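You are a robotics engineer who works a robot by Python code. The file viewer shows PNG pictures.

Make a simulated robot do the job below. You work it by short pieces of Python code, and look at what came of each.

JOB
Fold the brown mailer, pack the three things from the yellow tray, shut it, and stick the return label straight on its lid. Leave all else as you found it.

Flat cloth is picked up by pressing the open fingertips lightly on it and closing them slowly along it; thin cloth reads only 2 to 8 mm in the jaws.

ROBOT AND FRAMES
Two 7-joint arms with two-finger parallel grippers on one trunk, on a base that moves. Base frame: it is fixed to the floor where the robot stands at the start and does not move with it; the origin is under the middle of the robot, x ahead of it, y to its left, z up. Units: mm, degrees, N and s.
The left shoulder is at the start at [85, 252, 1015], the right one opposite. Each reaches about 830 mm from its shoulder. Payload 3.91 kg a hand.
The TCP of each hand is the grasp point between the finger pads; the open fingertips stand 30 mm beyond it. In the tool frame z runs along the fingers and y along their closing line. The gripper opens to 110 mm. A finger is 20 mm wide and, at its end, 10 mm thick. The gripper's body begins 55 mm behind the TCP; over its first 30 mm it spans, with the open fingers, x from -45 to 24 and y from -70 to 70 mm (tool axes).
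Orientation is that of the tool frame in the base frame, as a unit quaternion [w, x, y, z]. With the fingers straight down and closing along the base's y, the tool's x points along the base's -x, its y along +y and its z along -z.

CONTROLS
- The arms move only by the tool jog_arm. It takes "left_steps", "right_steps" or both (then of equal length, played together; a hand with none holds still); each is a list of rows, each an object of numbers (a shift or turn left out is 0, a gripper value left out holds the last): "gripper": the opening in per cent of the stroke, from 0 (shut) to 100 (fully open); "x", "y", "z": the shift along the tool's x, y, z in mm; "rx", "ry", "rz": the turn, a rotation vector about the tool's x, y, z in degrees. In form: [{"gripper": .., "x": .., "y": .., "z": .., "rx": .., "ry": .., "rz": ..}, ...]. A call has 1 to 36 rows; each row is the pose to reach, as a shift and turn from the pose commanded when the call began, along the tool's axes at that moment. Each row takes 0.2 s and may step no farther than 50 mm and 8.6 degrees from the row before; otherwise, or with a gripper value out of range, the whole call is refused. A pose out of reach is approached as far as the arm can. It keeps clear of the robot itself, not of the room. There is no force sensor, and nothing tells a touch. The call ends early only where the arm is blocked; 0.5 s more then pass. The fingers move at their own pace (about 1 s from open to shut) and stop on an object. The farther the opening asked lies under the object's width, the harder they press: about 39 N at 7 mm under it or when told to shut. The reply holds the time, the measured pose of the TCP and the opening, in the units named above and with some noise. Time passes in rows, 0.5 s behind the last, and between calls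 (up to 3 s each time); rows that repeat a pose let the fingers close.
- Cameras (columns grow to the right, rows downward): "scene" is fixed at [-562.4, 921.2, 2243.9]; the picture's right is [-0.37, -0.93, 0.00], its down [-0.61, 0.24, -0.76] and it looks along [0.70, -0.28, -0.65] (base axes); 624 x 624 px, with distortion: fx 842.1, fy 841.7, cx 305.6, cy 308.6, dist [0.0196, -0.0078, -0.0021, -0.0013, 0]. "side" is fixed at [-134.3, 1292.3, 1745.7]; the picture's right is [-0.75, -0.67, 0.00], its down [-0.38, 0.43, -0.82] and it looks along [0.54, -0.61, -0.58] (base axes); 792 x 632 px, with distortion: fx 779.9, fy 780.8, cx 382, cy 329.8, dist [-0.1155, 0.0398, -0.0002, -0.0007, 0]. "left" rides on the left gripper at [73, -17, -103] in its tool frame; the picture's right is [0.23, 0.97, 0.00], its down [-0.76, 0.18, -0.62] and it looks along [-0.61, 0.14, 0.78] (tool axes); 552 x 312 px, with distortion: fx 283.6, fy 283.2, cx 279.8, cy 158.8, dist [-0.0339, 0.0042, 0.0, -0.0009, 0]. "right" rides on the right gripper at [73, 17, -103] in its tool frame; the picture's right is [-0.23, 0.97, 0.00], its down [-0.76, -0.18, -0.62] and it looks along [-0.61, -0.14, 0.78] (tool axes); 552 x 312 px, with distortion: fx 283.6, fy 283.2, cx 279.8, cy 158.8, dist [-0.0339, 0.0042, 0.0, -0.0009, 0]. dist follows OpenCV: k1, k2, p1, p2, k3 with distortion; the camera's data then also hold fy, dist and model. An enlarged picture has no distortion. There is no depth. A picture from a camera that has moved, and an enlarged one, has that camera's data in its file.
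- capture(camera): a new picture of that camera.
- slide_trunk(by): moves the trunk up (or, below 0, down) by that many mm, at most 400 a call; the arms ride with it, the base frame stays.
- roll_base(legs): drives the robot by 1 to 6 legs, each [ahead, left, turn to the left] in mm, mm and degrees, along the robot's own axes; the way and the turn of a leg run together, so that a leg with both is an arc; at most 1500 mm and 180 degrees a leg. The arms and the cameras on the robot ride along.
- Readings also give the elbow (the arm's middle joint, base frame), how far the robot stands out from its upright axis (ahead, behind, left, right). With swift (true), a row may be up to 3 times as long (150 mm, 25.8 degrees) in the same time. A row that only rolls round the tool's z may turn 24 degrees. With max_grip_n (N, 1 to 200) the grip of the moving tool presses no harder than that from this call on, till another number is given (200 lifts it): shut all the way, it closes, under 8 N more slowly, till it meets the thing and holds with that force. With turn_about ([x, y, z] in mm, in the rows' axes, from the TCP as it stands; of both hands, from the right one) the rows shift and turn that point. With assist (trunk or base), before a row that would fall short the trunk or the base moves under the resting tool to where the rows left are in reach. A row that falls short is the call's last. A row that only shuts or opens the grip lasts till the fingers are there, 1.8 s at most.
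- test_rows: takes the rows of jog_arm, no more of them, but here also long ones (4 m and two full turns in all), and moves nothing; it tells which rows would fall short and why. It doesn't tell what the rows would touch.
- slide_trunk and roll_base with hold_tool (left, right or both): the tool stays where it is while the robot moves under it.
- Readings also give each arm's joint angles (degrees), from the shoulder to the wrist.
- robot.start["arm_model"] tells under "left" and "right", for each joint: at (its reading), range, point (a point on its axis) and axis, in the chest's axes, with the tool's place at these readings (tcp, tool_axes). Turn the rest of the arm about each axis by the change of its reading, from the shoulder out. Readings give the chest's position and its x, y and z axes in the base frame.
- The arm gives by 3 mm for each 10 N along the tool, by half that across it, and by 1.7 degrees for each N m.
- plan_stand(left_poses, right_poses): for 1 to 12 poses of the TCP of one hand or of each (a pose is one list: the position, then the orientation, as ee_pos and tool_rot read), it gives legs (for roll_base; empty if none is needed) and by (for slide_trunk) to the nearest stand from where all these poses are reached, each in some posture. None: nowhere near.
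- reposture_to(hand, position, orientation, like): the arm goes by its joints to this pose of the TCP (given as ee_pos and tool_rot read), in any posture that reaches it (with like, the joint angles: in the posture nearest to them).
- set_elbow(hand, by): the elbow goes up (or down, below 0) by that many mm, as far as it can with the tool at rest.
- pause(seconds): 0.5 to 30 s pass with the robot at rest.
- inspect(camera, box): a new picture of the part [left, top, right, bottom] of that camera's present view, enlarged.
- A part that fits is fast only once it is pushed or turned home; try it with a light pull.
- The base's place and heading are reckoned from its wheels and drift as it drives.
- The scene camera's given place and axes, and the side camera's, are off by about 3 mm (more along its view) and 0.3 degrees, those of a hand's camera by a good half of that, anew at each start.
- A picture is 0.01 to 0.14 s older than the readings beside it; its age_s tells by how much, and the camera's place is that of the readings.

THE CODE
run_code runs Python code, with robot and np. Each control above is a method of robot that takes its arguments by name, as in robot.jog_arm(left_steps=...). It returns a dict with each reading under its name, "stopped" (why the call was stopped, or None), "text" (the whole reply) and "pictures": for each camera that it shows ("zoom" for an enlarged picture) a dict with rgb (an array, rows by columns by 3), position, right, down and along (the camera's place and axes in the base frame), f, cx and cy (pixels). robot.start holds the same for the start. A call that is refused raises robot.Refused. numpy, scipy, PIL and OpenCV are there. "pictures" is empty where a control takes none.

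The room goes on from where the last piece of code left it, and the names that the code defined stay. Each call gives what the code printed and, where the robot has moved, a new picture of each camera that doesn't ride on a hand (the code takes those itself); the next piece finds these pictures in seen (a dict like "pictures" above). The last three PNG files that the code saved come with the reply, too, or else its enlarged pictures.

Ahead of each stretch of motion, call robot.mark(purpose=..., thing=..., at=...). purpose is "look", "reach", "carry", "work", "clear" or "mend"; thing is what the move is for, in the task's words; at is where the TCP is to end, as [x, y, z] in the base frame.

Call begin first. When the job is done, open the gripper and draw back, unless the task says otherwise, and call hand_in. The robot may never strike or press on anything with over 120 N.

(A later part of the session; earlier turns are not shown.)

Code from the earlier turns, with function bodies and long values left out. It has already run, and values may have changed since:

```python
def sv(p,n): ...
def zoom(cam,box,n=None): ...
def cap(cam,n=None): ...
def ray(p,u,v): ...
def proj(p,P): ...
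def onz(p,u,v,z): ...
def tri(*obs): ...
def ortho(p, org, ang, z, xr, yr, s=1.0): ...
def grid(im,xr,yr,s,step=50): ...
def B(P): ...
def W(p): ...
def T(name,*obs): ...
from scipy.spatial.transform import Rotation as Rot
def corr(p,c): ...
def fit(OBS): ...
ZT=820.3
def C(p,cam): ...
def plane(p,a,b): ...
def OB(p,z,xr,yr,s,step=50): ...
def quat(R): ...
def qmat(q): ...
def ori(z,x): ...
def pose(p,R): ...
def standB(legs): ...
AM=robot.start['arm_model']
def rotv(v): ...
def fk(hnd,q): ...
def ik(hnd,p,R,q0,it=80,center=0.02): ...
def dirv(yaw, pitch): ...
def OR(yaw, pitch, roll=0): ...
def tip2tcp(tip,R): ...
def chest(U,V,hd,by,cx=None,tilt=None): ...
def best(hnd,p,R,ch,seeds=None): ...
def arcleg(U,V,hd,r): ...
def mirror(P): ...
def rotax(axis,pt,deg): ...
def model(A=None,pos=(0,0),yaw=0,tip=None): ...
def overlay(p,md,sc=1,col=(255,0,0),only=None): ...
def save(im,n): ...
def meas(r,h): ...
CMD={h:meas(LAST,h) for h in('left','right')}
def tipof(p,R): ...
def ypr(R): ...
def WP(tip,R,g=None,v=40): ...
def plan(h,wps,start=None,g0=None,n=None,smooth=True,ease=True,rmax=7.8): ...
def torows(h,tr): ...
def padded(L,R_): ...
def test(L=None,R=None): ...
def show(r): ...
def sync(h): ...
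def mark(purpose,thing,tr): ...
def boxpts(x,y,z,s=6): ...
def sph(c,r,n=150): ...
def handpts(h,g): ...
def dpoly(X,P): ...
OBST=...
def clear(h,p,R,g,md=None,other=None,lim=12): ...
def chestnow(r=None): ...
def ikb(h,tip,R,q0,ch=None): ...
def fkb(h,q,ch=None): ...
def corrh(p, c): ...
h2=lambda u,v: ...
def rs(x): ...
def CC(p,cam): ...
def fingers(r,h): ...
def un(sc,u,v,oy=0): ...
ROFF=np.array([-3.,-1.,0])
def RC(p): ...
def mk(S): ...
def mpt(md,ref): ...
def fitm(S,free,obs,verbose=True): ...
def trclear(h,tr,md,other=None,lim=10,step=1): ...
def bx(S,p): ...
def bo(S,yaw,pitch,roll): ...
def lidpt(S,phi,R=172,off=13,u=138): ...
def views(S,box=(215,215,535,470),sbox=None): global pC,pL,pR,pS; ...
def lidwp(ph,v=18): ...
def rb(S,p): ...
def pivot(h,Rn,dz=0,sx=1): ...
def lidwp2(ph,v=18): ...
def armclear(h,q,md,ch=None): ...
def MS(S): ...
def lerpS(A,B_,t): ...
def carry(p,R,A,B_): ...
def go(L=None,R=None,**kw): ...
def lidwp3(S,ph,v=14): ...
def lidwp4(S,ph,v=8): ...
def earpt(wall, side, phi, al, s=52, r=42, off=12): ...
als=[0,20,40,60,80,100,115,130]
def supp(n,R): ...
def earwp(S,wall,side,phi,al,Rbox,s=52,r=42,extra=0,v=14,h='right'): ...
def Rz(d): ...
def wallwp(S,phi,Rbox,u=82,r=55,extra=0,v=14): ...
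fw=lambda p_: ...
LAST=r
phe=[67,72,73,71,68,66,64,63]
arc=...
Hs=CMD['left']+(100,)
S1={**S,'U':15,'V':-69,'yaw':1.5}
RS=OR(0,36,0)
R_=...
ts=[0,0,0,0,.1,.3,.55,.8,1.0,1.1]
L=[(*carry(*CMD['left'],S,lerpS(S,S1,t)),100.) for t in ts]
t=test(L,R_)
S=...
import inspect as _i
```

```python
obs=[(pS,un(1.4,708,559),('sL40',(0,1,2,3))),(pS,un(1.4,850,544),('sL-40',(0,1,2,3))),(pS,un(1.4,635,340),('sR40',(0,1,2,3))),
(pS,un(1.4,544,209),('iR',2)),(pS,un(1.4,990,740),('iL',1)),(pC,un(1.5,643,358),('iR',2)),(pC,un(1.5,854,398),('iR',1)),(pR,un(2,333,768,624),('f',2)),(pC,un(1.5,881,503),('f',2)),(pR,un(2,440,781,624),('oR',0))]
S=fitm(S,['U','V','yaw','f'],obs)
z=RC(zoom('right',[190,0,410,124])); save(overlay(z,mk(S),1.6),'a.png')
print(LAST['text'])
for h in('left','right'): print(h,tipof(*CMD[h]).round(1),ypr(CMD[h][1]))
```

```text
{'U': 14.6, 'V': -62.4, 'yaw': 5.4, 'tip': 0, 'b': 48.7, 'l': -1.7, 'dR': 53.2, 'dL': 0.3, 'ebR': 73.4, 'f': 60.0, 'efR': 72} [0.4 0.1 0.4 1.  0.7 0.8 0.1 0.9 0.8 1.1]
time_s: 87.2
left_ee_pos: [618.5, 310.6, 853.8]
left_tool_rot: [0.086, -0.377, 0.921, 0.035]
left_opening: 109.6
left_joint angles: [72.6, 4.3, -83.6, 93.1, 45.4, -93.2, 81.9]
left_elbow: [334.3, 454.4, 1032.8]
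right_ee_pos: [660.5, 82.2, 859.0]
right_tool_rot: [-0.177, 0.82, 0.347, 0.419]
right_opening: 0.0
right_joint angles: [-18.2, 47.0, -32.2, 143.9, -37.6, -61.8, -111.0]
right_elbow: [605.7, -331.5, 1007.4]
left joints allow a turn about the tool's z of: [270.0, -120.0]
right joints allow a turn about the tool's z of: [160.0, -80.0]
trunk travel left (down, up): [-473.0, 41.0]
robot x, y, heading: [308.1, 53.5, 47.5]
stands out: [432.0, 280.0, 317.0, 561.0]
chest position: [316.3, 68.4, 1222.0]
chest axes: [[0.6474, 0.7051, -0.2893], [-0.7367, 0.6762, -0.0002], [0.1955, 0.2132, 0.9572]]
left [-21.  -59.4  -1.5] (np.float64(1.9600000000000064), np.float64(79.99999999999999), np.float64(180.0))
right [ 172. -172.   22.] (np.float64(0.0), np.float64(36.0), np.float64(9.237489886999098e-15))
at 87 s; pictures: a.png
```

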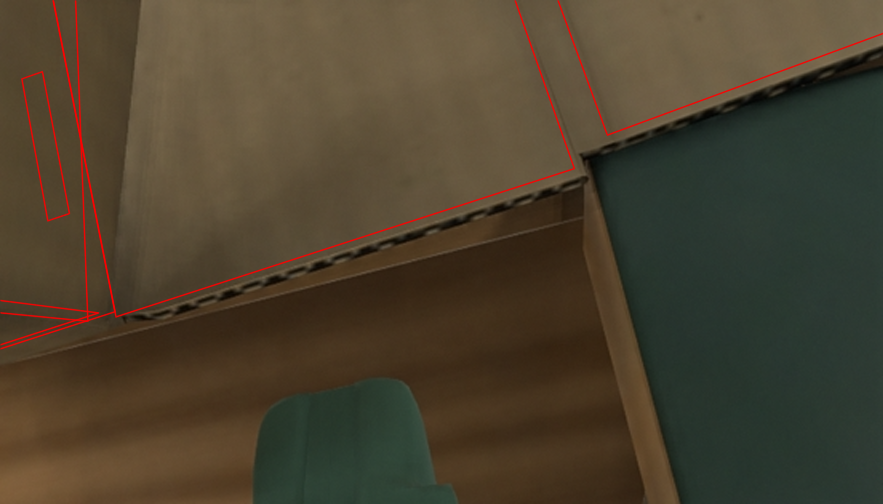

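```python
def toB(S,X):  # bench(h) -> box frame
    return (np.atleast_2d(X)-np.array([S['U'],S['V'],0]))@Rz(S['yaw'])
def fingpts(g=0):
    o=g*1.1/2
    return np.vstack([boxpts((-9.5,9.5),(s*o,s*(o+9.5)),(5,29),2.) for s in(1,-1)]+[boxpts((-10,10),(s*o,s*(o+15)),(-55,5),2.5) for s in(1,-1)])-np.array([0,0,30])
def sidetouch(S,side,th,Rbox,r,vtip):
    # tip position (box frame) so that the closed finger touches the outer face of the side wall at angle th
    t=np.radians(th); rh=np.array([side*np.cos(t),0,np.sin(t)]); n=np.array([side*np.sin(t),0,-np.cos(t)])
    X=fingpts()@Rbox.T; m=X[:,1]+vtip>-78
    off=1.5-(X[m]@n).min()
    return np.array([side*116,vtip,1.5])+r*rh+off*n
wps=[]
R0=OR(0,39,0)
wps.append(WP(np.array([186,-146,-14])+ROFF*0,OR(0,39,0),0,30))
wps.append(WP(np.array([188,-123,-23])+ROFF,OR(0,40,0),0,18))
wps.append(WP(np.array([188,-119.5,-14])+ROFF,OR(0,39,0),0,9))
wps.append(WP(np.array([188,-119.5,0])+ROFF,OR(0,36,0),0,9))
wps.append(WP(np.array([187,-118,13])+ROFF,OR(0,33,0),0,9))
for th,yw,pt,r,vt in [(45,-2,28,52,-65),(60,-10,24,55,-58),(75,-20,20,57,-54),(90,-28,18,58,-52),(101,-33,17,58,-52)]:
    Rb=OR(yw,pt,0); p=sidetouch(S,1,th,Rb,r,vt); print(th,p.round(1),bx(S,p).round(1)); wps.append(WP(rb(S,p),Rz(S['yaw'])@Rb,0,12))
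tr=plan('right',wps); print(len(tr))
def thof(p,R):
    X=toB(S,fingpts()@R.T+tipof(p,R)-ROFF); X=X[X[:,1]>-78]
    return np.degrees(np.arctan2(X[:,2]-0,X[:,0]-116)).max() if len(X) else -99
for i,(p,R,g) in enumerate(tr):
    th=thof(p,R); print(i,tipof(p,R).round(),round(th),clear('right',p,R,g,mk({**S,'oR':max(th,0)}),(*CMD['left'],100),8))
test(None,tr)
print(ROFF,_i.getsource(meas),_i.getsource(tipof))
```

```text
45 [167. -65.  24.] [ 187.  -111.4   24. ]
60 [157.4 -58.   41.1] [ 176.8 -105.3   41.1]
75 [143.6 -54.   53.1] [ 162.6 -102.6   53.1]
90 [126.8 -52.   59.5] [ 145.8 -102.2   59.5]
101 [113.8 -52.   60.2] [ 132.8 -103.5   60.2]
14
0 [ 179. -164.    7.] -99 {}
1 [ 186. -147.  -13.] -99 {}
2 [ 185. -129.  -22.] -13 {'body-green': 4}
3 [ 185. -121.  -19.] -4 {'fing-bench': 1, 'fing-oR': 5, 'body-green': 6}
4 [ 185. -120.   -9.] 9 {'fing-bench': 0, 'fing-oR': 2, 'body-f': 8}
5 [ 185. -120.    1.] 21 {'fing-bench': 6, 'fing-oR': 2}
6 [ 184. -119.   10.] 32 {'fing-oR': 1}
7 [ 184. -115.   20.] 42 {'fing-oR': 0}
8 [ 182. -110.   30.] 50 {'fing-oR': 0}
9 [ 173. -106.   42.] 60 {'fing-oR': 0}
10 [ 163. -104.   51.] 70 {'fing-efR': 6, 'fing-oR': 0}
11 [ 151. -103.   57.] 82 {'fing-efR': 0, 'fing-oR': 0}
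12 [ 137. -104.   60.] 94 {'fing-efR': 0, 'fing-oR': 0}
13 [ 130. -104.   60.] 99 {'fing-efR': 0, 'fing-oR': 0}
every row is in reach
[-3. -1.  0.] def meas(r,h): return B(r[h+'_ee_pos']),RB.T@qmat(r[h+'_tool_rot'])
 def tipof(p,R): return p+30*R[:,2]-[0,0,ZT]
at 87 s; pictures: scene, side
```

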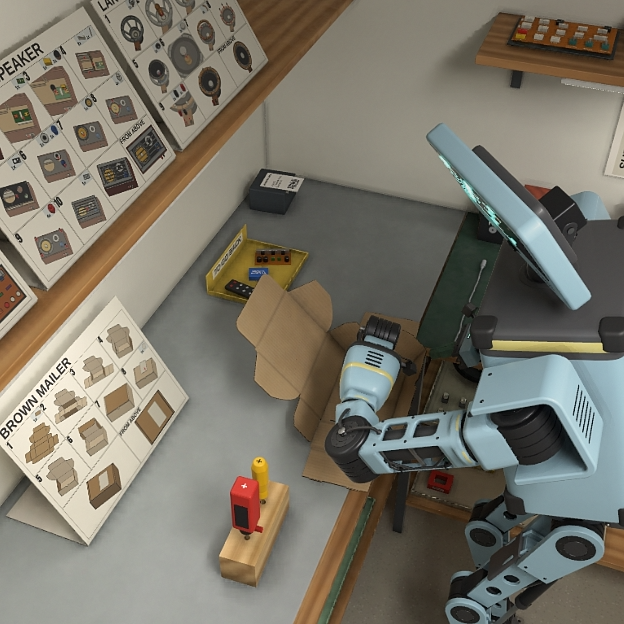

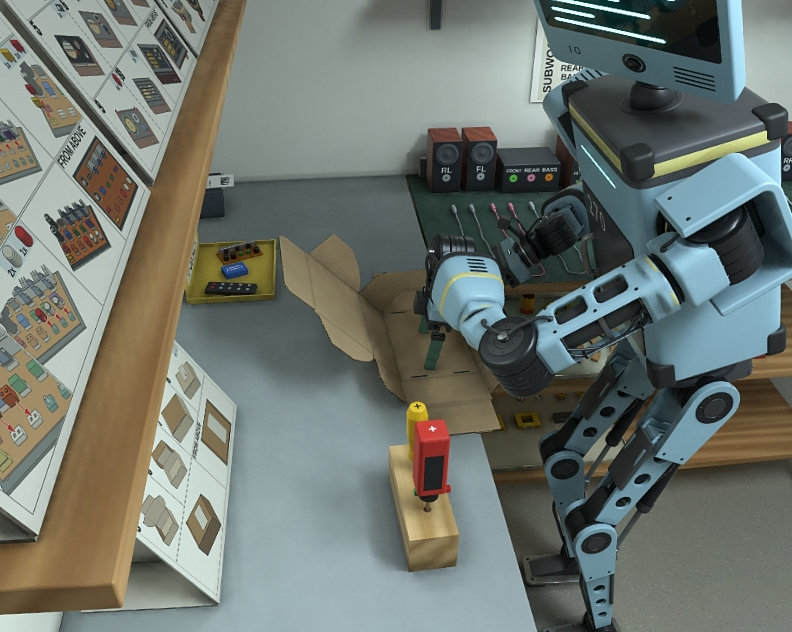

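```python
print(tipof(*meas(LAST,'right')).round(1))
# bench front edge (top) and green bench's corner in the right picture
for uv in [(582,217),(400,262),(20,358)]:
    u,v=un(1.6,*uv); print(uv,B(onz(z,u,v,ZT)).round(1),B(onz(z,u,v,ZT-30)).round(1))
for uv in [(586,160),(595,162),(680,460),(880,70)]:
    u,v=un(1.6,*uv); print(uv,B(onz(z,u,v,ZT)).round(1))
```

```text
[ 169.3 -172.7   21.1]
(582, 217) [ 214.6 -128.8  820.3] [ 218.8 -108.4  790.3]
(400, 262) [ 185.  -129.3  820.3] [ 183.7 -109.   790.3]
(20, 358) [ 118.9 -130.8  820.3] [ 105.1 -110.8  790.3]
(586, 160) [ 217.2 -118.7  820.3]
(595, 162) [ 218.4 -119.4  820.3]
(680, 460) [ 220.5 -172.6  820.3]
(880, 70) [ 263.6 -115.2  820.3]
at 87 s; pictures: none, as the robot has not moved
```

```python
mark('work','right side flap of the brown mailer',tr)
r=go(None,tr)
views({**S,'oR':99,'ebR':100,'efR':100},(215,215,535,470),(200,220,440,460))
```

```text
left tip [-19.4 -58.    4. ] ypr [   2.    79.6 -179.9] meas-cmd [1.6 1.2 5.5] [ 0.4  0.  -0.2] open 109.6 q [ 73.   4. -84.  93.  46. -93.  81.] elb [-323. -154. 1033.]
right tip [ 130.2 -105.6   58. ] ypr [-38.3  17.4  -0. ] meas-cmd [ 0.4 -1.1 -1.9] [-0.3 -0.3 -0.1] open 0.0 q [-12.  61. -23. 131. -47. -11. -96.] elb [ 467. -471. 1054.]
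t 90.4 stopped None chest [ -70. -447. 1223.]
at 90 s; pictures: scene, side, a.png, b.png, c.png
```

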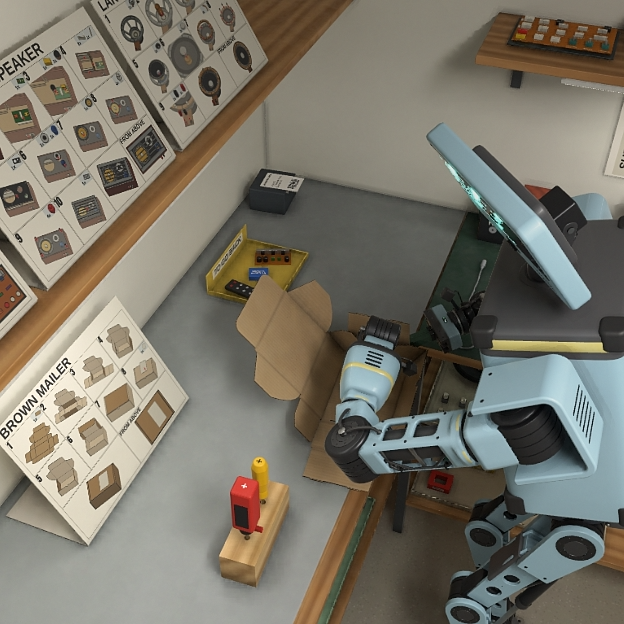

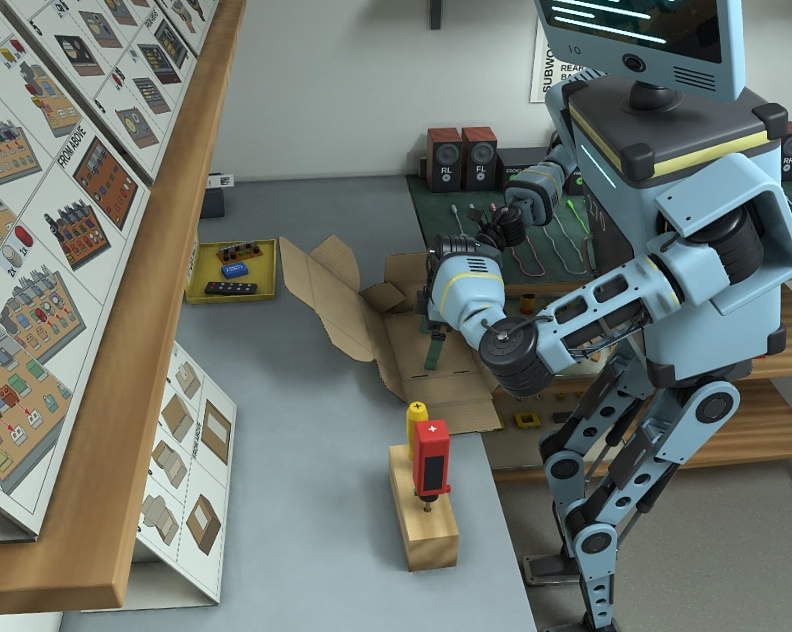

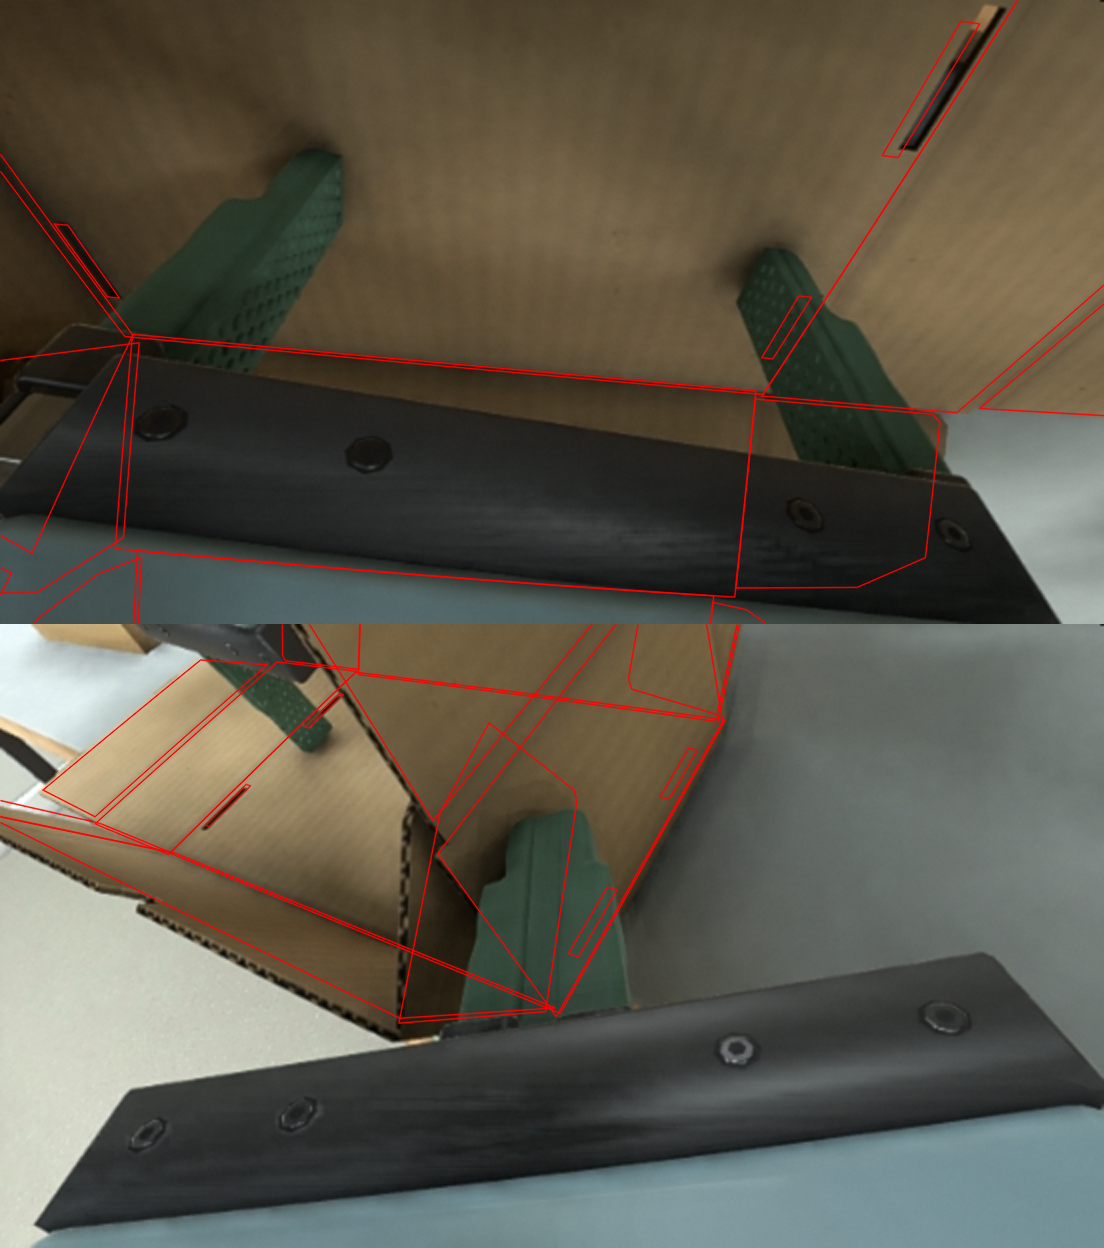

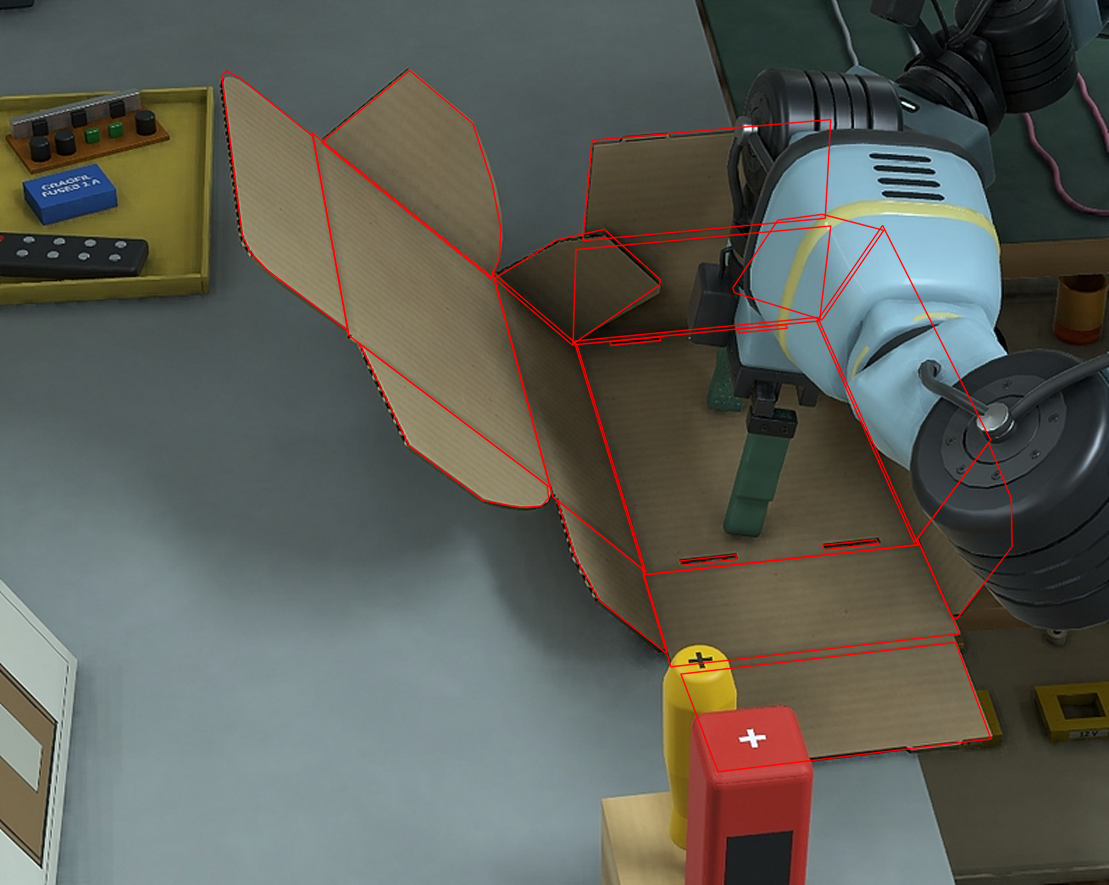

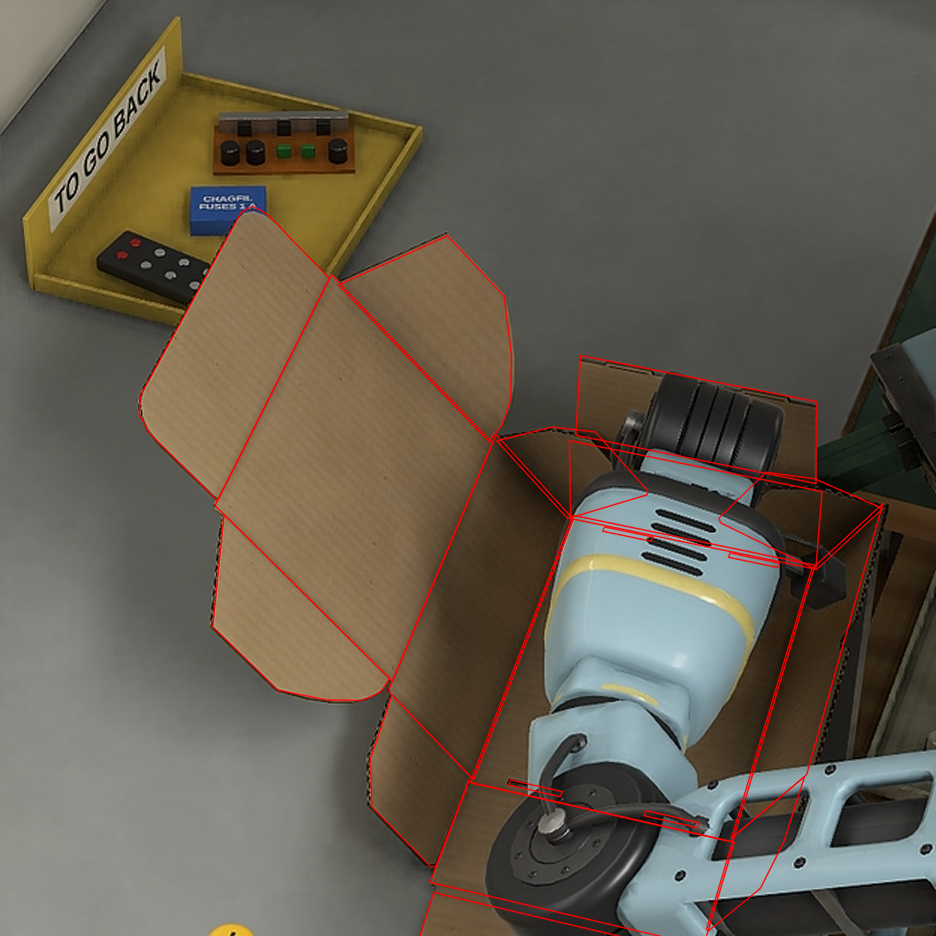

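```python
from matplotlib.path import Path as _P
```

```text
Traceback (most recent call last):
  File "code72", line 1, in <module>
    from matplotlib.path import Path as _P
ModuleNotFoundError: No module named 'matplotlib'
at 90 s; pictures: none, as the robot has not moved
```

```python
import cv2
def TL(a,b,roll=180,c=0):
    # pointing down, camera toward robot (roll 180); a: fingers tilt toward +V ; b: toward +U ; c: spin about vertical first
    return rotv(np.array([0,-np.radians(b),0]))@rotv(np.array([np.radians(a),0,0]))@Rz(c)@OR(0,90,roll)
def inpoly(Q,P):
    ins=np.zeros(len(Q),bool)
    for i in range(len(P)):
        a,b=P[i],P[i-1]
        ins^=((a[1]>Q[:,1])!=(b[1]>Q[:,1]))&(Q[:,0]<(b[0]-a[0])*(Q[:,1]-a[1])/(b[1]-a[1]+1e-12)+a[0])
    return ins
EARP=np.array([(0,3),(70,3),(73,6),(73,58),(47,71),(0,74)],float)
def earframe(wall,side,phi,al):
    O=earpt(wall,side,phi,al,0,0,0); return O,earpt(wall,side,phi,al,1,0,0)-O,earpt(wall,side,phi,al,0,1,0)-O,earpt(wall,side,phi,al,0,0,1)-O
def eartouch(wall,side,phi,al,Rbox,s,r):
    O,es,er,n=earframe(wall,side,phi,al); X=fingpts()@Rbox.T
    m=inpoly(np.stack([X@es+s,X@er+r],1),EARP); i=np.argmin(np.where(m,X@n,1e9))
    return O+s*es+r*er+(1.5-X[i]@n)*n,(X[i]@es+s,X[i]@er+r)
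def lw(S,p,Rbox,g=0,v=14): return WP(bx(S,p),Rz(S['yaw'])@Rbox,g,v)
def rw(S,p,Rbox,g=0,v=14): return WP(rb(S,p),Rz(S['yaw'])@Rbox,g,v)
BE=[(0,(-3,32),56,46),(20,(-3,32),54,44),(45,(0,30),52,40),(70,(3,27),52,36),(95,(6,24),52,34),(112,(8,22),52,33),(128,(8,22),52,33)]
for al,(a,b),s,r in BE:
    p,c=eartouch(1,-1,49,al,TL(a,b),s,r); print(al,p.round(1),np.round(c))
FE=[(0,(33,8),54,42),(25,(33,8),53,42),(50,(32,8),52,42),(75,(30,10),52,42),(100,(30,12),52,42),(128,(30,14),52,42)]
for al,(a,b),s,r in FE:
    p,c=eartouch(-1,-1,57,al,TL(a,b),s,r); print(al,p.round(1),np.round(c))
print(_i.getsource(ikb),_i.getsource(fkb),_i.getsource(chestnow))
print([ (j['range']) for j in robot.start['arm_model']['left']['joints']] if 'joints' in robot.start['arm_model']['left'] else robot.start['arm_model']['left'])
```

```text
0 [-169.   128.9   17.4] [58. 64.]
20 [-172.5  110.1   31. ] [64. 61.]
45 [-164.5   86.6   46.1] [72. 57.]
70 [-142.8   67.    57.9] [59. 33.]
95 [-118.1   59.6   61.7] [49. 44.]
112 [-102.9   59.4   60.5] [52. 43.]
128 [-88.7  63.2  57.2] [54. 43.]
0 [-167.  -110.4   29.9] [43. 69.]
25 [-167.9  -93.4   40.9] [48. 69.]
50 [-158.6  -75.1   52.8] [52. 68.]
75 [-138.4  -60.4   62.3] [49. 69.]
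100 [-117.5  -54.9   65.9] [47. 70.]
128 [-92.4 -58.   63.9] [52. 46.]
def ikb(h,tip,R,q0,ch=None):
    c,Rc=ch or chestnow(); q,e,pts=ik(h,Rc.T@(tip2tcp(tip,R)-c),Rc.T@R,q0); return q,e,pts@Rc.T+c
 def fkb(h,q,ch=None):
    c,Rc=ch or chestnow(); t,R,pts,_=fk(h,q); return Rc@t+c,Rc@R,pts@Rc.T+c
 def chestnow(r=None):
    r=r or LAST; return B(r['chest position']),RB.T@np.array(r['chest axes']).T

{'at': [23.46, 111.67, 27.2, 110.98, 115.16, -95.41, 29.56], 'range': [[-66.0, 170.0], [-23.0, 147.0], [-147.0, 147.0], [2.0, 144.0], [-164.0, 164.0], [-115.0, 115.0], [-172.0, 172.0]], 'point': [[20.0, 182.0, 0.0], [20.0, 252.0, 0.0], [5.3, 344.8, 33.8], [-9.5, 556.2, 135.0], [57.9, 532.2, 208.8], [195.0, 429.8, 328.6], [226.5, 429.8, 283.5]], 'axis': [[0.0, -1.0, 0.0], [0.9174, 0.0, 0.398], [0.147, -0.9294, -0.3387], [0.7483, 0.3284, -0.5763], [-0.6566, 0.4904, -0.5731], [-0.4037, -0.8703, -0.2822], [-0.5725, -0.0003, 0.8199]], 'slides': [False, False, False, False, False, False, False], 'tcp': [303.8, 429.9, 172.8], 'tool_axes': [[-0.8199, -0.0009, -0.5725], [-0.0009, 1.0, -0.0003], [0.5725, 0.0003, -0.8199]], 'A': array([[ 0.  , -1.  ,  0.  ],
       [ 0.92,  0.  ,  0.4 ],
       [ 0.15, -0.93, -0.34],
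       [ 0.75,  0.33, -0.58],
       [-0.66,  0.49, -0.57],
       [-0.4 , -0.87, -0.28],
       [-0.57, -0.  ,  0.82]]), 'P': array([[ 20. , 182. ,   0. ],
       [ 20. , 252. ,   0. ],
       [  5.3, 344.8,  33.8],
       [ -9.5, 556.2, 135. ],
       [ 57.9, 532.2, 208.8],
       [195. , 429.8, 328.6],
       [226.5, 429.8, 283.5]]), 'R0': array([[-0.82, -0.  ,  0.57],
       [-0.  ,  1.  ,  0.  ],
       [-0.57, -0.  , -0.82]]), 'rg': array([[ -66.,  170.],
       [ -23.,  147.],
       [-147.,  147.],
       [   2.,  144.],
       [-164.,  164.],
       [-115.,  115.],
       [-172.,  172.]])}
at 90 s; pictures: none, as the robot has not moved
```

```python
S.update(f=57,oR=55)
wr=[]
for th,yw,pt,r_,vt in [(85,-35,18,60,-50),(68,-42,20,66,-47)]:
    Rb=OR(yw,pt,0); wr.append(rw(S,sidetouch(S,1,th,Rb,r_,vt),Rb,0,14))
wr+= [rw(S,(200,-42,72),OR(-50,22,0),0,24),rw(S,(238,-30,135),OR(-55,30,0),0,42),rw(S,(195,-12,178),OR(-48,42,0),20,45),rw(S,(80,2,150),OR(-20,65,0),80,45),rw(S,(38,6,70),OR(0,80,0),100,40),rw(S,(36,8,14),OR(0,80,0),100,28),rw(S,(36,8,-1.5),OR(0,80,0),100,9)]
trR=plan('right',wr)
wl=[lw(S,(-36,8,22),TL(10,0),85,18),lw(S,(-120,25,45),TL(6,14),30,40),lw(S,(-205,62,42),TL(0,28),0,36),lw(S,(-210,120,26),TL(-3,32),0,28),lw(S,(-178,133,16),TL(-3,32),0,16)]
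t_=plan('left',wl); trL=[(*CMD['left'],100)]*4+t_
print(len(trR),len(trL))
md=mk(S)
q=np.array(LAST['left_joint angles']); q2=np.array(LAST['right_joint angles'])
for i in range(max(len(trL),len(trR))):
    a=trL[min(i,len(trL)-1)]; b=trR[min(i,len(trR)-1)]
    q,e,_=ikb('left',tipof(*a[:2]),a[1],q); q2,e2,_=ikb('right',tipof(*b[:2]),b[1],q2)
    print(i,tipof(*a[:2]).round(),clear('left',*a,md,b,8),armclear('left',q,md),'|',tipof(*b[:2]).round(),clear('right',*b,md,None,12),armclear('right',q2,md))
print(q.round(),q2.round()); test(trL,trR)
```

```text
22 17
0 [-21. -59.  -2.] {'fing-bench': -3, 'fing-base': 0} {} | [ 136. -103.   60.] {'fing-efR': 0, 'fing-oR': 4, 'fing-iR': 11} {}
1 [-21. -59.  -2.] {'fing-bench': -3, 'fing-base': 0} {} | [ 149. -101.   60.] {'fing-efR': 0, 'fing-oR': 0, 'fing-iR': 0} {}
2 [-21. -59.  -2.] {'fing-bench': -3, 'fing-base': 0} {} | [160. -98.  59.] {'fing-efR': 1, 'fing-oR': 0, 'fing-iR': 0} {}
3 [-21. -59.  -2.] {'fing-bench': -3, 'fing-base': 0} {} | [174. -95.  58.] {'fing-oR': 0, 'fing-iR': 0} {}
4 [-21. -59.   8.] {'fing-bench': 6, 'fing-base': 3} {} | [195. -91.  63.] {'fing-oR': 10, 'fing-iR': 3} {}
5 [-22. -58.  23.] {} {} | [217. -86.  73.] {} {}
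6 [-45. -55.  35.] {} {} | [241. -78. 105.] {} {}
7 [-85. -52.  43.] {} {} | [251. -69. 140.] {} {}
8 [-119.  -47.   45.] {} {} | [226. -60. 170.] {} {}
9 [-155.  -39.   44.] {} {} | [198. -57. 178.] {} {}
10 [-185.  -28.   43.] {} {} | [172. -55. 175.] {} {}
11 [-198.  -14.   41.] {} {'arm-yellow': 16} | [145. -55. 170.] {} {}
12 [-203.   14.   34.] {} {'arm-yellow': -11, 'arm-red': 20} | [120. -54. 163.] {} {}
13 [-206.   37.   26.] {} {'arm-yellow': -33, 'arm-red': 9} | [ 98. -54. 154.] {} {}
14 [-200.   46.   22.] {} {'arm-yellow': -37, 'arm-red': 10} | [ 81. -54. 141.] {} {}
15 [-185.   52.   18.] {} {'arm-yellow': -30, 'arm-red': 19} | [ 64. -54. 118.] {} {}
16 [-175.   53.   16.] {} {'arm-yellow': -25} | [ 52. -54.  89.] {} {}
17 [-175.   53.   16.] {} {'arm-yellow': -25} | [ 48. -54.  61.] {} {}
18 [-175.   53.   16.] {} {'arm-yellow': -25} | [ 47. -53.  30.] {} {}
19 [-175.   53.   16.] {} {'arm-yellow': -25} | [ 47. -52.  11.] {'fing-bench': 9, 'fing-base': 6} {}
20 [-175.   53.   16.] {} {'arm-yellow': -25} | [ 47. -52.   0.] {'fing-bench': -1, 'fing-base': 0} {}
21 [-175.   53.   16.] {} {'arm-yellow': -25} | [ 47. -52.  -2.] {'fing-bench': -3, 'fing-base': 0} {}
[ 70.  31. -66.  81.  85. -67.  41.] [ -66.  147.   52.  115. -116.   56.   94.]
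right hand would fall short: row 18, 19, 20, 21, 22 (row 18: joint 1, 2 at its end (1 is at the shoulder); short by 14.0 mm and 2.0 degrees; the last pose is in reach with the trunk moved by -100.0 mm; with assist the robot looks for a place from which the rows are in reach)
at 90 s; pictures: scene, side
```

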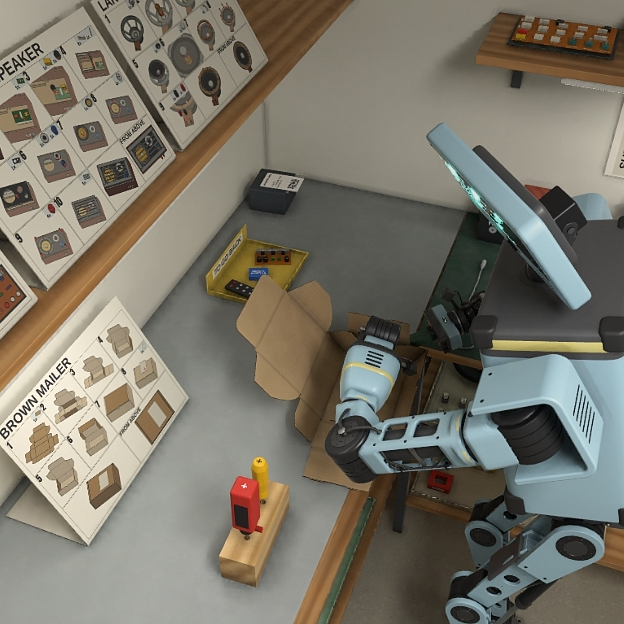

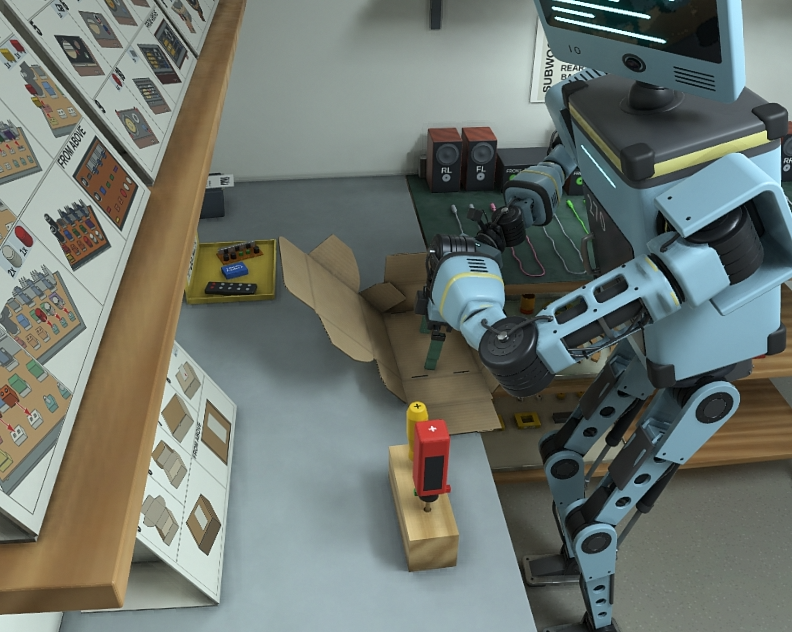

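```python
BE=[(0,(7,14),60,46),(20,(7,14),58,44),(45,(7,14),55,40),(70,(7,15),53,37),(95,(8,17),52,35),(112,(8,19),52,33),(128,(8,20),52,33)]
for al,(a,b),s,r in BE:
    p,c=eartouch(1,-1,49,al,TL(a,b),s,r); print(al,p.round(1),np.round(c))
def mkR(yw,pt,c=(30,12)):
    wr=[]
    for th,y_,p_,r_,vt in [(85,-35,18,60,-50),(68,-42,20,66,-47)]:
        Rb=OR(y_,p_,0); wr.append(rw(S,sidetouch(S,1,th,Rb,r_,vt),Rb,0,14))
    hz={70:5.6,65:6.3,60:7,75:4.8}[pt]-5.5
    wr+= [rw(S,(200,-42,72),OR(-50,22,0),0,24),rw(S,(238,-30,135),OR(-55,30,0),0,42),rw(S,(195,-12,178),OR(-55,42,0),20,45),rw(S,(80,2,150),OR(yw-3,pt-10,0),80,45),rw(S,(c[0]+2,c[1],70),OR(yw,pt,0),100,40),rw(S,(*c,15),OR(yw,pt,0),100,28),rw(S,(*c,hz),OR(yw,pt,0),100,9)]
    return plan('right',wr)
for yw,pt in[(-45,70),(-45,62+3),(-60,65),(-30,65)]:
    t=mkR(yw,pt); print(yw,pt,len(t)); test(None,t)
    q2=np.array(LAST['right_joint angles'])
    for b in t: q2,e2,pts=ikb('right',tipof(*b[:2]),b[1],q2)
    print(q2.round(),e2,pts[3].round())
```

```text
0 [-173.   135.7   11.5] [54. 66.]
20 [-179.8  116.5   25.5] [64. 62.]
45 [-172.2   89.2   43.9] [71. 55.]
70 [-147.5   68.2   58.2] [73. 52.]
95 [-118.6   60.2   62.5] [49. 45.]
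112 [-103.2   59.3   60.6] [52. 43.]
128 [-88.9  63.1  57.3] [54. 43.]
-45 70 19
right hand would fall short: row 15, 17, 18, 19 (row 15: the arm would meet the other arm; short by 13.0 mm and 1.0 degrees; another posture of the arm reaches the last pose; with assist the robot looks for a place from which the rows are in reach)
[ -66.  147.   45.  117. -128.   37.   56.] 18.46268249394152 [ 338. -127. 1233.]
-45 65 19
right hand would fall short: row 18, 19 (row 18: joint 1, 2 at its end (1 is at the shoulder); short by 4.0 mm and 0.0 degrees; another posture of the arm reaches the last pose; with assist the robot looks for a place from which the rows are in reach)
[ -66.  147.   42.  119. -140.   34.   65.] 6.427260323974273 [ 339. -127. 1231.]
-60 65 19
every row is in reach
[ -66.  145.   42.  116. -126.   26.   37.] 0.9779789258070368 [ 347. -131. 1231.]
-30 65 20
right hand would fall short: row 15, 16, 17, 18, 19, 20 (row 15: the arm would meet the other arm; short by 11.0 mm and 1.0 degrees; another posture of the arm reaches the last pose; with assist the robot looks for a place from which the rows are in reach)
[ -66.  147.   44.  121. -145.   44.   85.] 33.10616066972561 [ 338. -127. 1232.]
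at 90 s; pictures: scene, side
```

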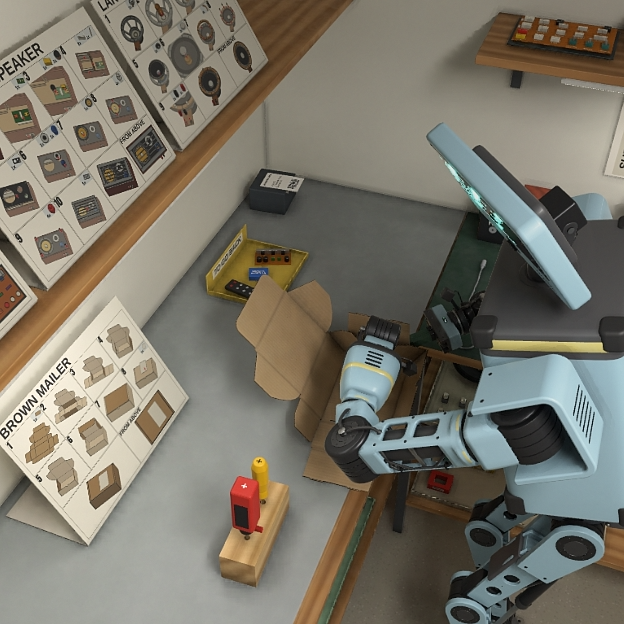

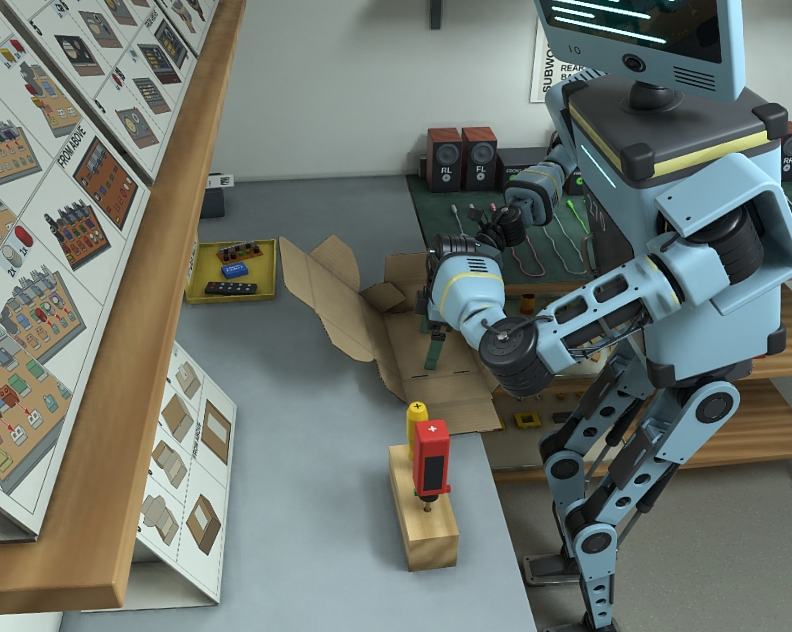

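```python
t=mkR(-45,70); q2=np.array(LAST['right_joint angles'])
for i,b in enumerate(t):
    q2,e2,pts=ikb('right',tipof(*b[:2]),b[1],q2); print(i,tipof(*b[:2]).round(),q2.round(),round(e2,1),pts[3].round(),pts[5].round())
```

```text
0 [ 136. -103.   60.] [ -7.  67. -29. 130. -64. -14. -76.] 0.0 [ 483. -447. 1076.] [ 269. -266.  946.]
1 [ 149. -101.   60.] [ -6.  71. -29. 129. -74. -13. -62.] 0.0 [ 491. -438. 1093.] [ 285. -259.  949.]
2 [160. -98.  59.] [  8.  78. -44. 127. -94. -15. -39.] 0.0 [ 503. -406. 1127.] [ 306. -246.  951.]
3 [173. -95.  58.] [  31.   83.  -68.  124. -112.  -17.  -17.] 0.0 [ 507. -385. 1153.] [ 328. -231.  955.]
4 [194. -91.  63.] [  50.   86.  -85.  121. -134.  -19.    6.] 0.0 [ 510. -382. 1174.] [ 356. -217.  963.]
5 [216. -86.  73.] [  55.   88.  -87.  117. -156.  -22.   30.] 0.0 [ 512. -387. 1187.] [ 384. -201.  977.]
6 [240. -78. 103.] [ -29.  120.  -16.  118. -119.  -41.    6.] 0.0 [ 471. -281. 1307.] [ 407. -182. 1021.]
7 [251. -70. 139.] [ -19.  127.  -22.  119. -123.  -41.   17.] 0.0 [ 450. -280. 1356.] [ 415. -163. 1073.]
8 [223. -59. 172.] [ -11.  133.  -19.  125. -125.  -29.   27.] 0.0 [ 428. -286. 1398.] [ 373. -144. 1130.]
9 [187. -56. 177.] [ -12.  137.  -10.  130. -122.  -16.   32.] 0.0 [ 411. -276. 1412.] [ 319. -135. 1154.]
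10 [142. -55. 168.] [-25. 117.  21. 134. -97.  22.   8.] 0.0 [ 471. -288. 1317.] [ 256. -129. 1161.]
11 [101. -54. 155.] [ -37.  126.   35.  134. -110.   29.   32.] 0.0 [ 436. -232. 1321.] [ 196. -122. 1162.]
12 [ 73. -52. 134.] [ -45.  134.   42.  132. -113.   35.   42.] 0.0 [ 402. -190. 1315.] [ 153. -113. 1150.]
13 [ 50. -49.  97.] [ -53.  141.   46.  127. -116.   38.   48.] 0.0 [ 367. -154. 1293.] [ 118. -103. 1119.]
14 [ 42. -48.  63.] [ -58.  145.   47.  123. -117.   40.   50.] 0.0 [ 346. -136. 1272.] [ 100.  -96. 1090.]
15 [ 41. -49.  32.] [ -62.  147.   46.  120. -123.   39.   53.] 0.0 [ 338. -128. 1251.] [  99.  -96. 1059.]
16 [ 40. -49.  12.] [ -66.  147.   46.  118. -126.   38.   54.] 2.5 [ 337. -126. 1234.] [ 100.  -96. 1039.]
17 [ 40. -49.   2.] [ -66.  147.   45.  117. -128.   37.   55.] 15.8 [ 338. -126. 1233.] [ 104.  -92. 1034.]
18 [ 40. -49.   0.] [ -66.  147.   45.  117. -128.   37.   56.] 18.5 [ 338. -127. 1233.] [ 105.  -92. 1033.]
at 90 s; pictures: none, as the robot has not moved
```

```python
def family(h,tip,R,q0,step=6,nmax=60,ch=None):
    c,Rc=ch or chestnow(); p=Rc.T@(tip2tcp(tip,R)-c); Rr=Rc.T@R; rg=AM[h]['rg']
    def solve(q,it=12):
        for k in range(it):
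            t,Rn,pts,axs=fk(h,q); e=np.concatenate([(p-t)/200,Rot.from_matrix(Rr@Rn.T).as_rotvec()]); J=np.vstack([np.cross(axs,t-pts).T/200,axs.T])
            dq=J.T@np.linalg.solve(J@J.T+1e-4*np.eye(6),e); n=np.abs(dq).max(); q=q+np.degrees(dq*min(1,.3/max(n,1e-9)))
        return q,J,pts,np.linalg.norm(e)
    q,J,pts,e=solve(np.array(q0,float),60); out=[(q,pts[3]@Rc.T+c)]
    if e>.01 or (q<rg[:,0]).any() or (q>rg[:,1]).any(): return []
    n0=np.linalg.svd(J)[2][-1]
    for sg in(1,-1):
        qq=q.copy(); n=sg*n0; L=[]
        for k in range(nmax):
            qq,J,pts,e=solve(qq+step*n,4); n1=np.linalg.svd(J)[2][-1]; n=n1*np.sign(n1@n)
            if (qq<rg[:,0]).any() or (qq>rg[:,1]).any(): break
            L.append((qq,pts[3]@Rc.T+c))
        out=out+L if sg==1 else L[::-1]+out
    return out
def fams(h,tip,R,seeds=14,ch=None,every=6):
    rng=np.random.default_rng(0); rg=AM[h]['rg']; F=[]
    for k in range(seeds):
        q,e,_=ikb(h,tip,R,rng.uniform(rg[:,0]*.8,rg[:,1]*.8),ch)
        if e>1 or any(min(np.abs(q-x[0]).max() for x in f)<8 for f in F): continue
        f=family(h,tip,R,q,ch=ch)
        if f: F.append(f)
    for f in F:
        print(' family')
        for q,e in f[::every]+[f[-1]]: print('   ',q.round(),e.round())
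    return F
p,R=CMD['right']; print('now')
for q,e in family('right',tipof(p,R),R,LAST['right_joint angles'])[::4]: print(q.round(),e.round())
for nm,tp,Rb in [('pin0',(36,8,0),OR(0,80,0)),('pin45',(30,12,0),OR(-45,70,0)),('pin180',(36,8,0),OR(0,80,180)),('hold',(92,24,70),OR(-90,25,0))]:
    print(nm); fams('right',rb(S,tp),Rz(S['yaw'])@Rb,8,every=8)
```

```text
now
[ -17.   51.  -12.  131.   22.   -7. -170.] [ 439. -509. 1023.]
[ -16.   53.  -14.  131.    5.   -7. -152.] [ 445. -502. 1029.]
[ -15.   55.  -16.  131.  -11.   -7. -135.] [ 451. -495. 1034.]
[ -14.   57.  -18.  131.  -28.   -8. -118.] [ 457. -487. 1040.]
[ -12.   60.  -21.  131.  -43.   -9. -101.] [ 465. -476. 1049.]
[ -8.  64. -27. 131. -58. -13. -84.] [ 476. -456. 1063.]
[  2.  70. -40. 131. -66. -20. -72.] [ 487. -426. 1083.]
[ 16.  74. -57. 131. -70. -26. -66.] [ 494. -399. 1100.]
[ 31.  76. -74. 131. -71. -30. -63.] [ 496. -378. 1112.]
[ 47.  76. -91. 131. -72. -34. -60.] [ 496. -360. 1123.]
[  63.   75. -109.  131.  -72.  -38.  -58.] [ 495. -341. 1133.]
[  78.   73. -126.  131.  -72.  -43.  -55.] [ 491. -318. 1145.]
[  93.   69. -144.  131.  -71.  -50.  -52.] [ 481. -286. 1160.]
pin0
 family
    [ 122.   15. -144.  114.   68.  -40.  -77.] [ 241.  -99. 1279.]
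    [ 101.   31. -117.  114.   61.  -64.  -91.] [ 324. -122. 1175.]
    [  76.   36.  -87.  114.   51.  -84. -105.] [ 346. -171. 1070.]
    [  51.   29.  -57.  114.   37. -100. -122.] [ 316. -234.  976.]
    [  33.   12.  -33.  114.   16. -112. -145.] [ 234. -303.  909.]
    [  24.   -6.  -18.  114.   -7. -113. -169.] [ 134. -351.  894.]
 family
    [ 123.   14. -145.  114. -112.   39.  104.] [ 236.  -99. 1283.]
    [ 102.   31. -119.  114. -118.   63.   89.] [ 322. -121. 1180.]
    [  77.   36.  -88.  114. -128.   83.   76.] [ 346. -168. 1075.]
    [  52.   30.  -58.  114. -142.  100.   59.] [ 319. -231.  979.]
    [  34.   13.  -34.  114. -163.  111.   36.] [ 238. -300.  911.]
    [  34.   13.  -34.  114. -163.  111.   36.] [ 238. -300.  911.]
pin45
 family
    [  24.    6.  -18.  117. -161.  103.  -23.] [ 207. -352.  891.]
    [  37.   29.  -41.  117. -143.   90.    2.] [ 321. -292.  943.]
    [  60.   42.  -70.  117. -133.   74.   20.] [ 378. -227. 1030.]
    [  87.   43. -102.  117. -127.   58.   35.] [ 382. -172. 1122.]
    [ 111.   33. -132.  117. -127.   39.   53.] [ 339. -127. 1218.]
    [ 121.   23. -147.  117. -134.   28.   71.] [ 288. -109. 1270.]
 family
    [  45.   35.  -52.  117.   42.  -84. -170.] [ 351. -265.  976.]
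    [  71.   44.  -83.  117.   50.  -67. -154.] [ 385. -204. 1066.]
    [  97.   41. -115.  117.   54.  -51. -139.] [ 371. -152. 1160.]
    [ 118.   27. -142.  117.   49.  -32. -116.] [ 307. -114. 1254.]
    [ 120.   25. -145.  117.   48.  -30. -113.] [ 297. -111. 1263.]
pin180
 family
    [  21.  -20.   -8.  114.  -22. -109.   -5.] [  60. -371.  910.]
    [  28.    3.  -25.  114.    4. -114.   22.] [ 182. -331.  896.]
    [  42.   22.  -45.  114.   28. -107.   48.] [ 283. -267.  939.]
    [ 63.  34. -72. 114.  45. -92.  68.] [ 339. -199. 1024.]
    [  90.   35. -103.  114.   57.  -74.   82.] [ 341. -143. 1125.]
    [ 113.   24. -132.  114.   65.  -52.   96.] [ 289. -105. 1233.]
    [ 122.   14. -145.  114.   68.  -39.  104.] [ 238.  -99. 1282.]
 family
    [ 122.   14. -145.  114. -112.   39.  -76.] [ 238.  -99. 1282.]
    [ 102.   31. -118.  114. -119.   64.  -91.] [ 323. -121. 1178.]
    [  76.   36.  -87.  114. -129.   83. -105.] [ 346. -169. 1073.]
    [  52.   29.  -58.  114. -143.  100. -121.] [ 318. -232.  978.]
    [  34.   13.  -34.  114. -164.  111. -144.] [ 237. -301.  911.]
    [  34.   13.  -34.  114. -164.  111. -144.] [ 237. -301.  911.]
hold
 family
    [ 113.  -10.  145.   93.  -87. -100.    6.] [ 131.  -91. 1230.]
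    [ 106.  -18.  132.   93.  -76. -112.    8.] [  89. -102. 1191.]
 family
    [ 113.   48. -145.   93.   16.   48. -137.] [ 410. -178. 1219.]
    [  96.   57. -117.   93.  -11.   47. -116.] [ 441. -217. 1166.]
    [  74.   59.  -86.   93.  -33.   52. -101.] [ 448. -250. 1112.]
    [ 51.  54. -52.  93. -53.  62. -88.] [ 435. -281. 1051.]
    [ 35.  40. -21.  93. -74.  80. -79.] [ 383. -309.  975.]
    [ 31.  17.   5.  93. -96. 104. -77.] [ 279. -313.  917.]
    [  32.    8.   13.   93. -105.  113.  -78.] [ 234. -304.  909.]
 family
    [ -59.  145.   14.   93. -140.  -55.   26.] [ 357. -140. 1258.]
    [ -66.  134.   32.   93. -162.  -48.   41.] [ 405. -174. 1224.]
at 90 s; pictures: none, as the robot has not moved
```

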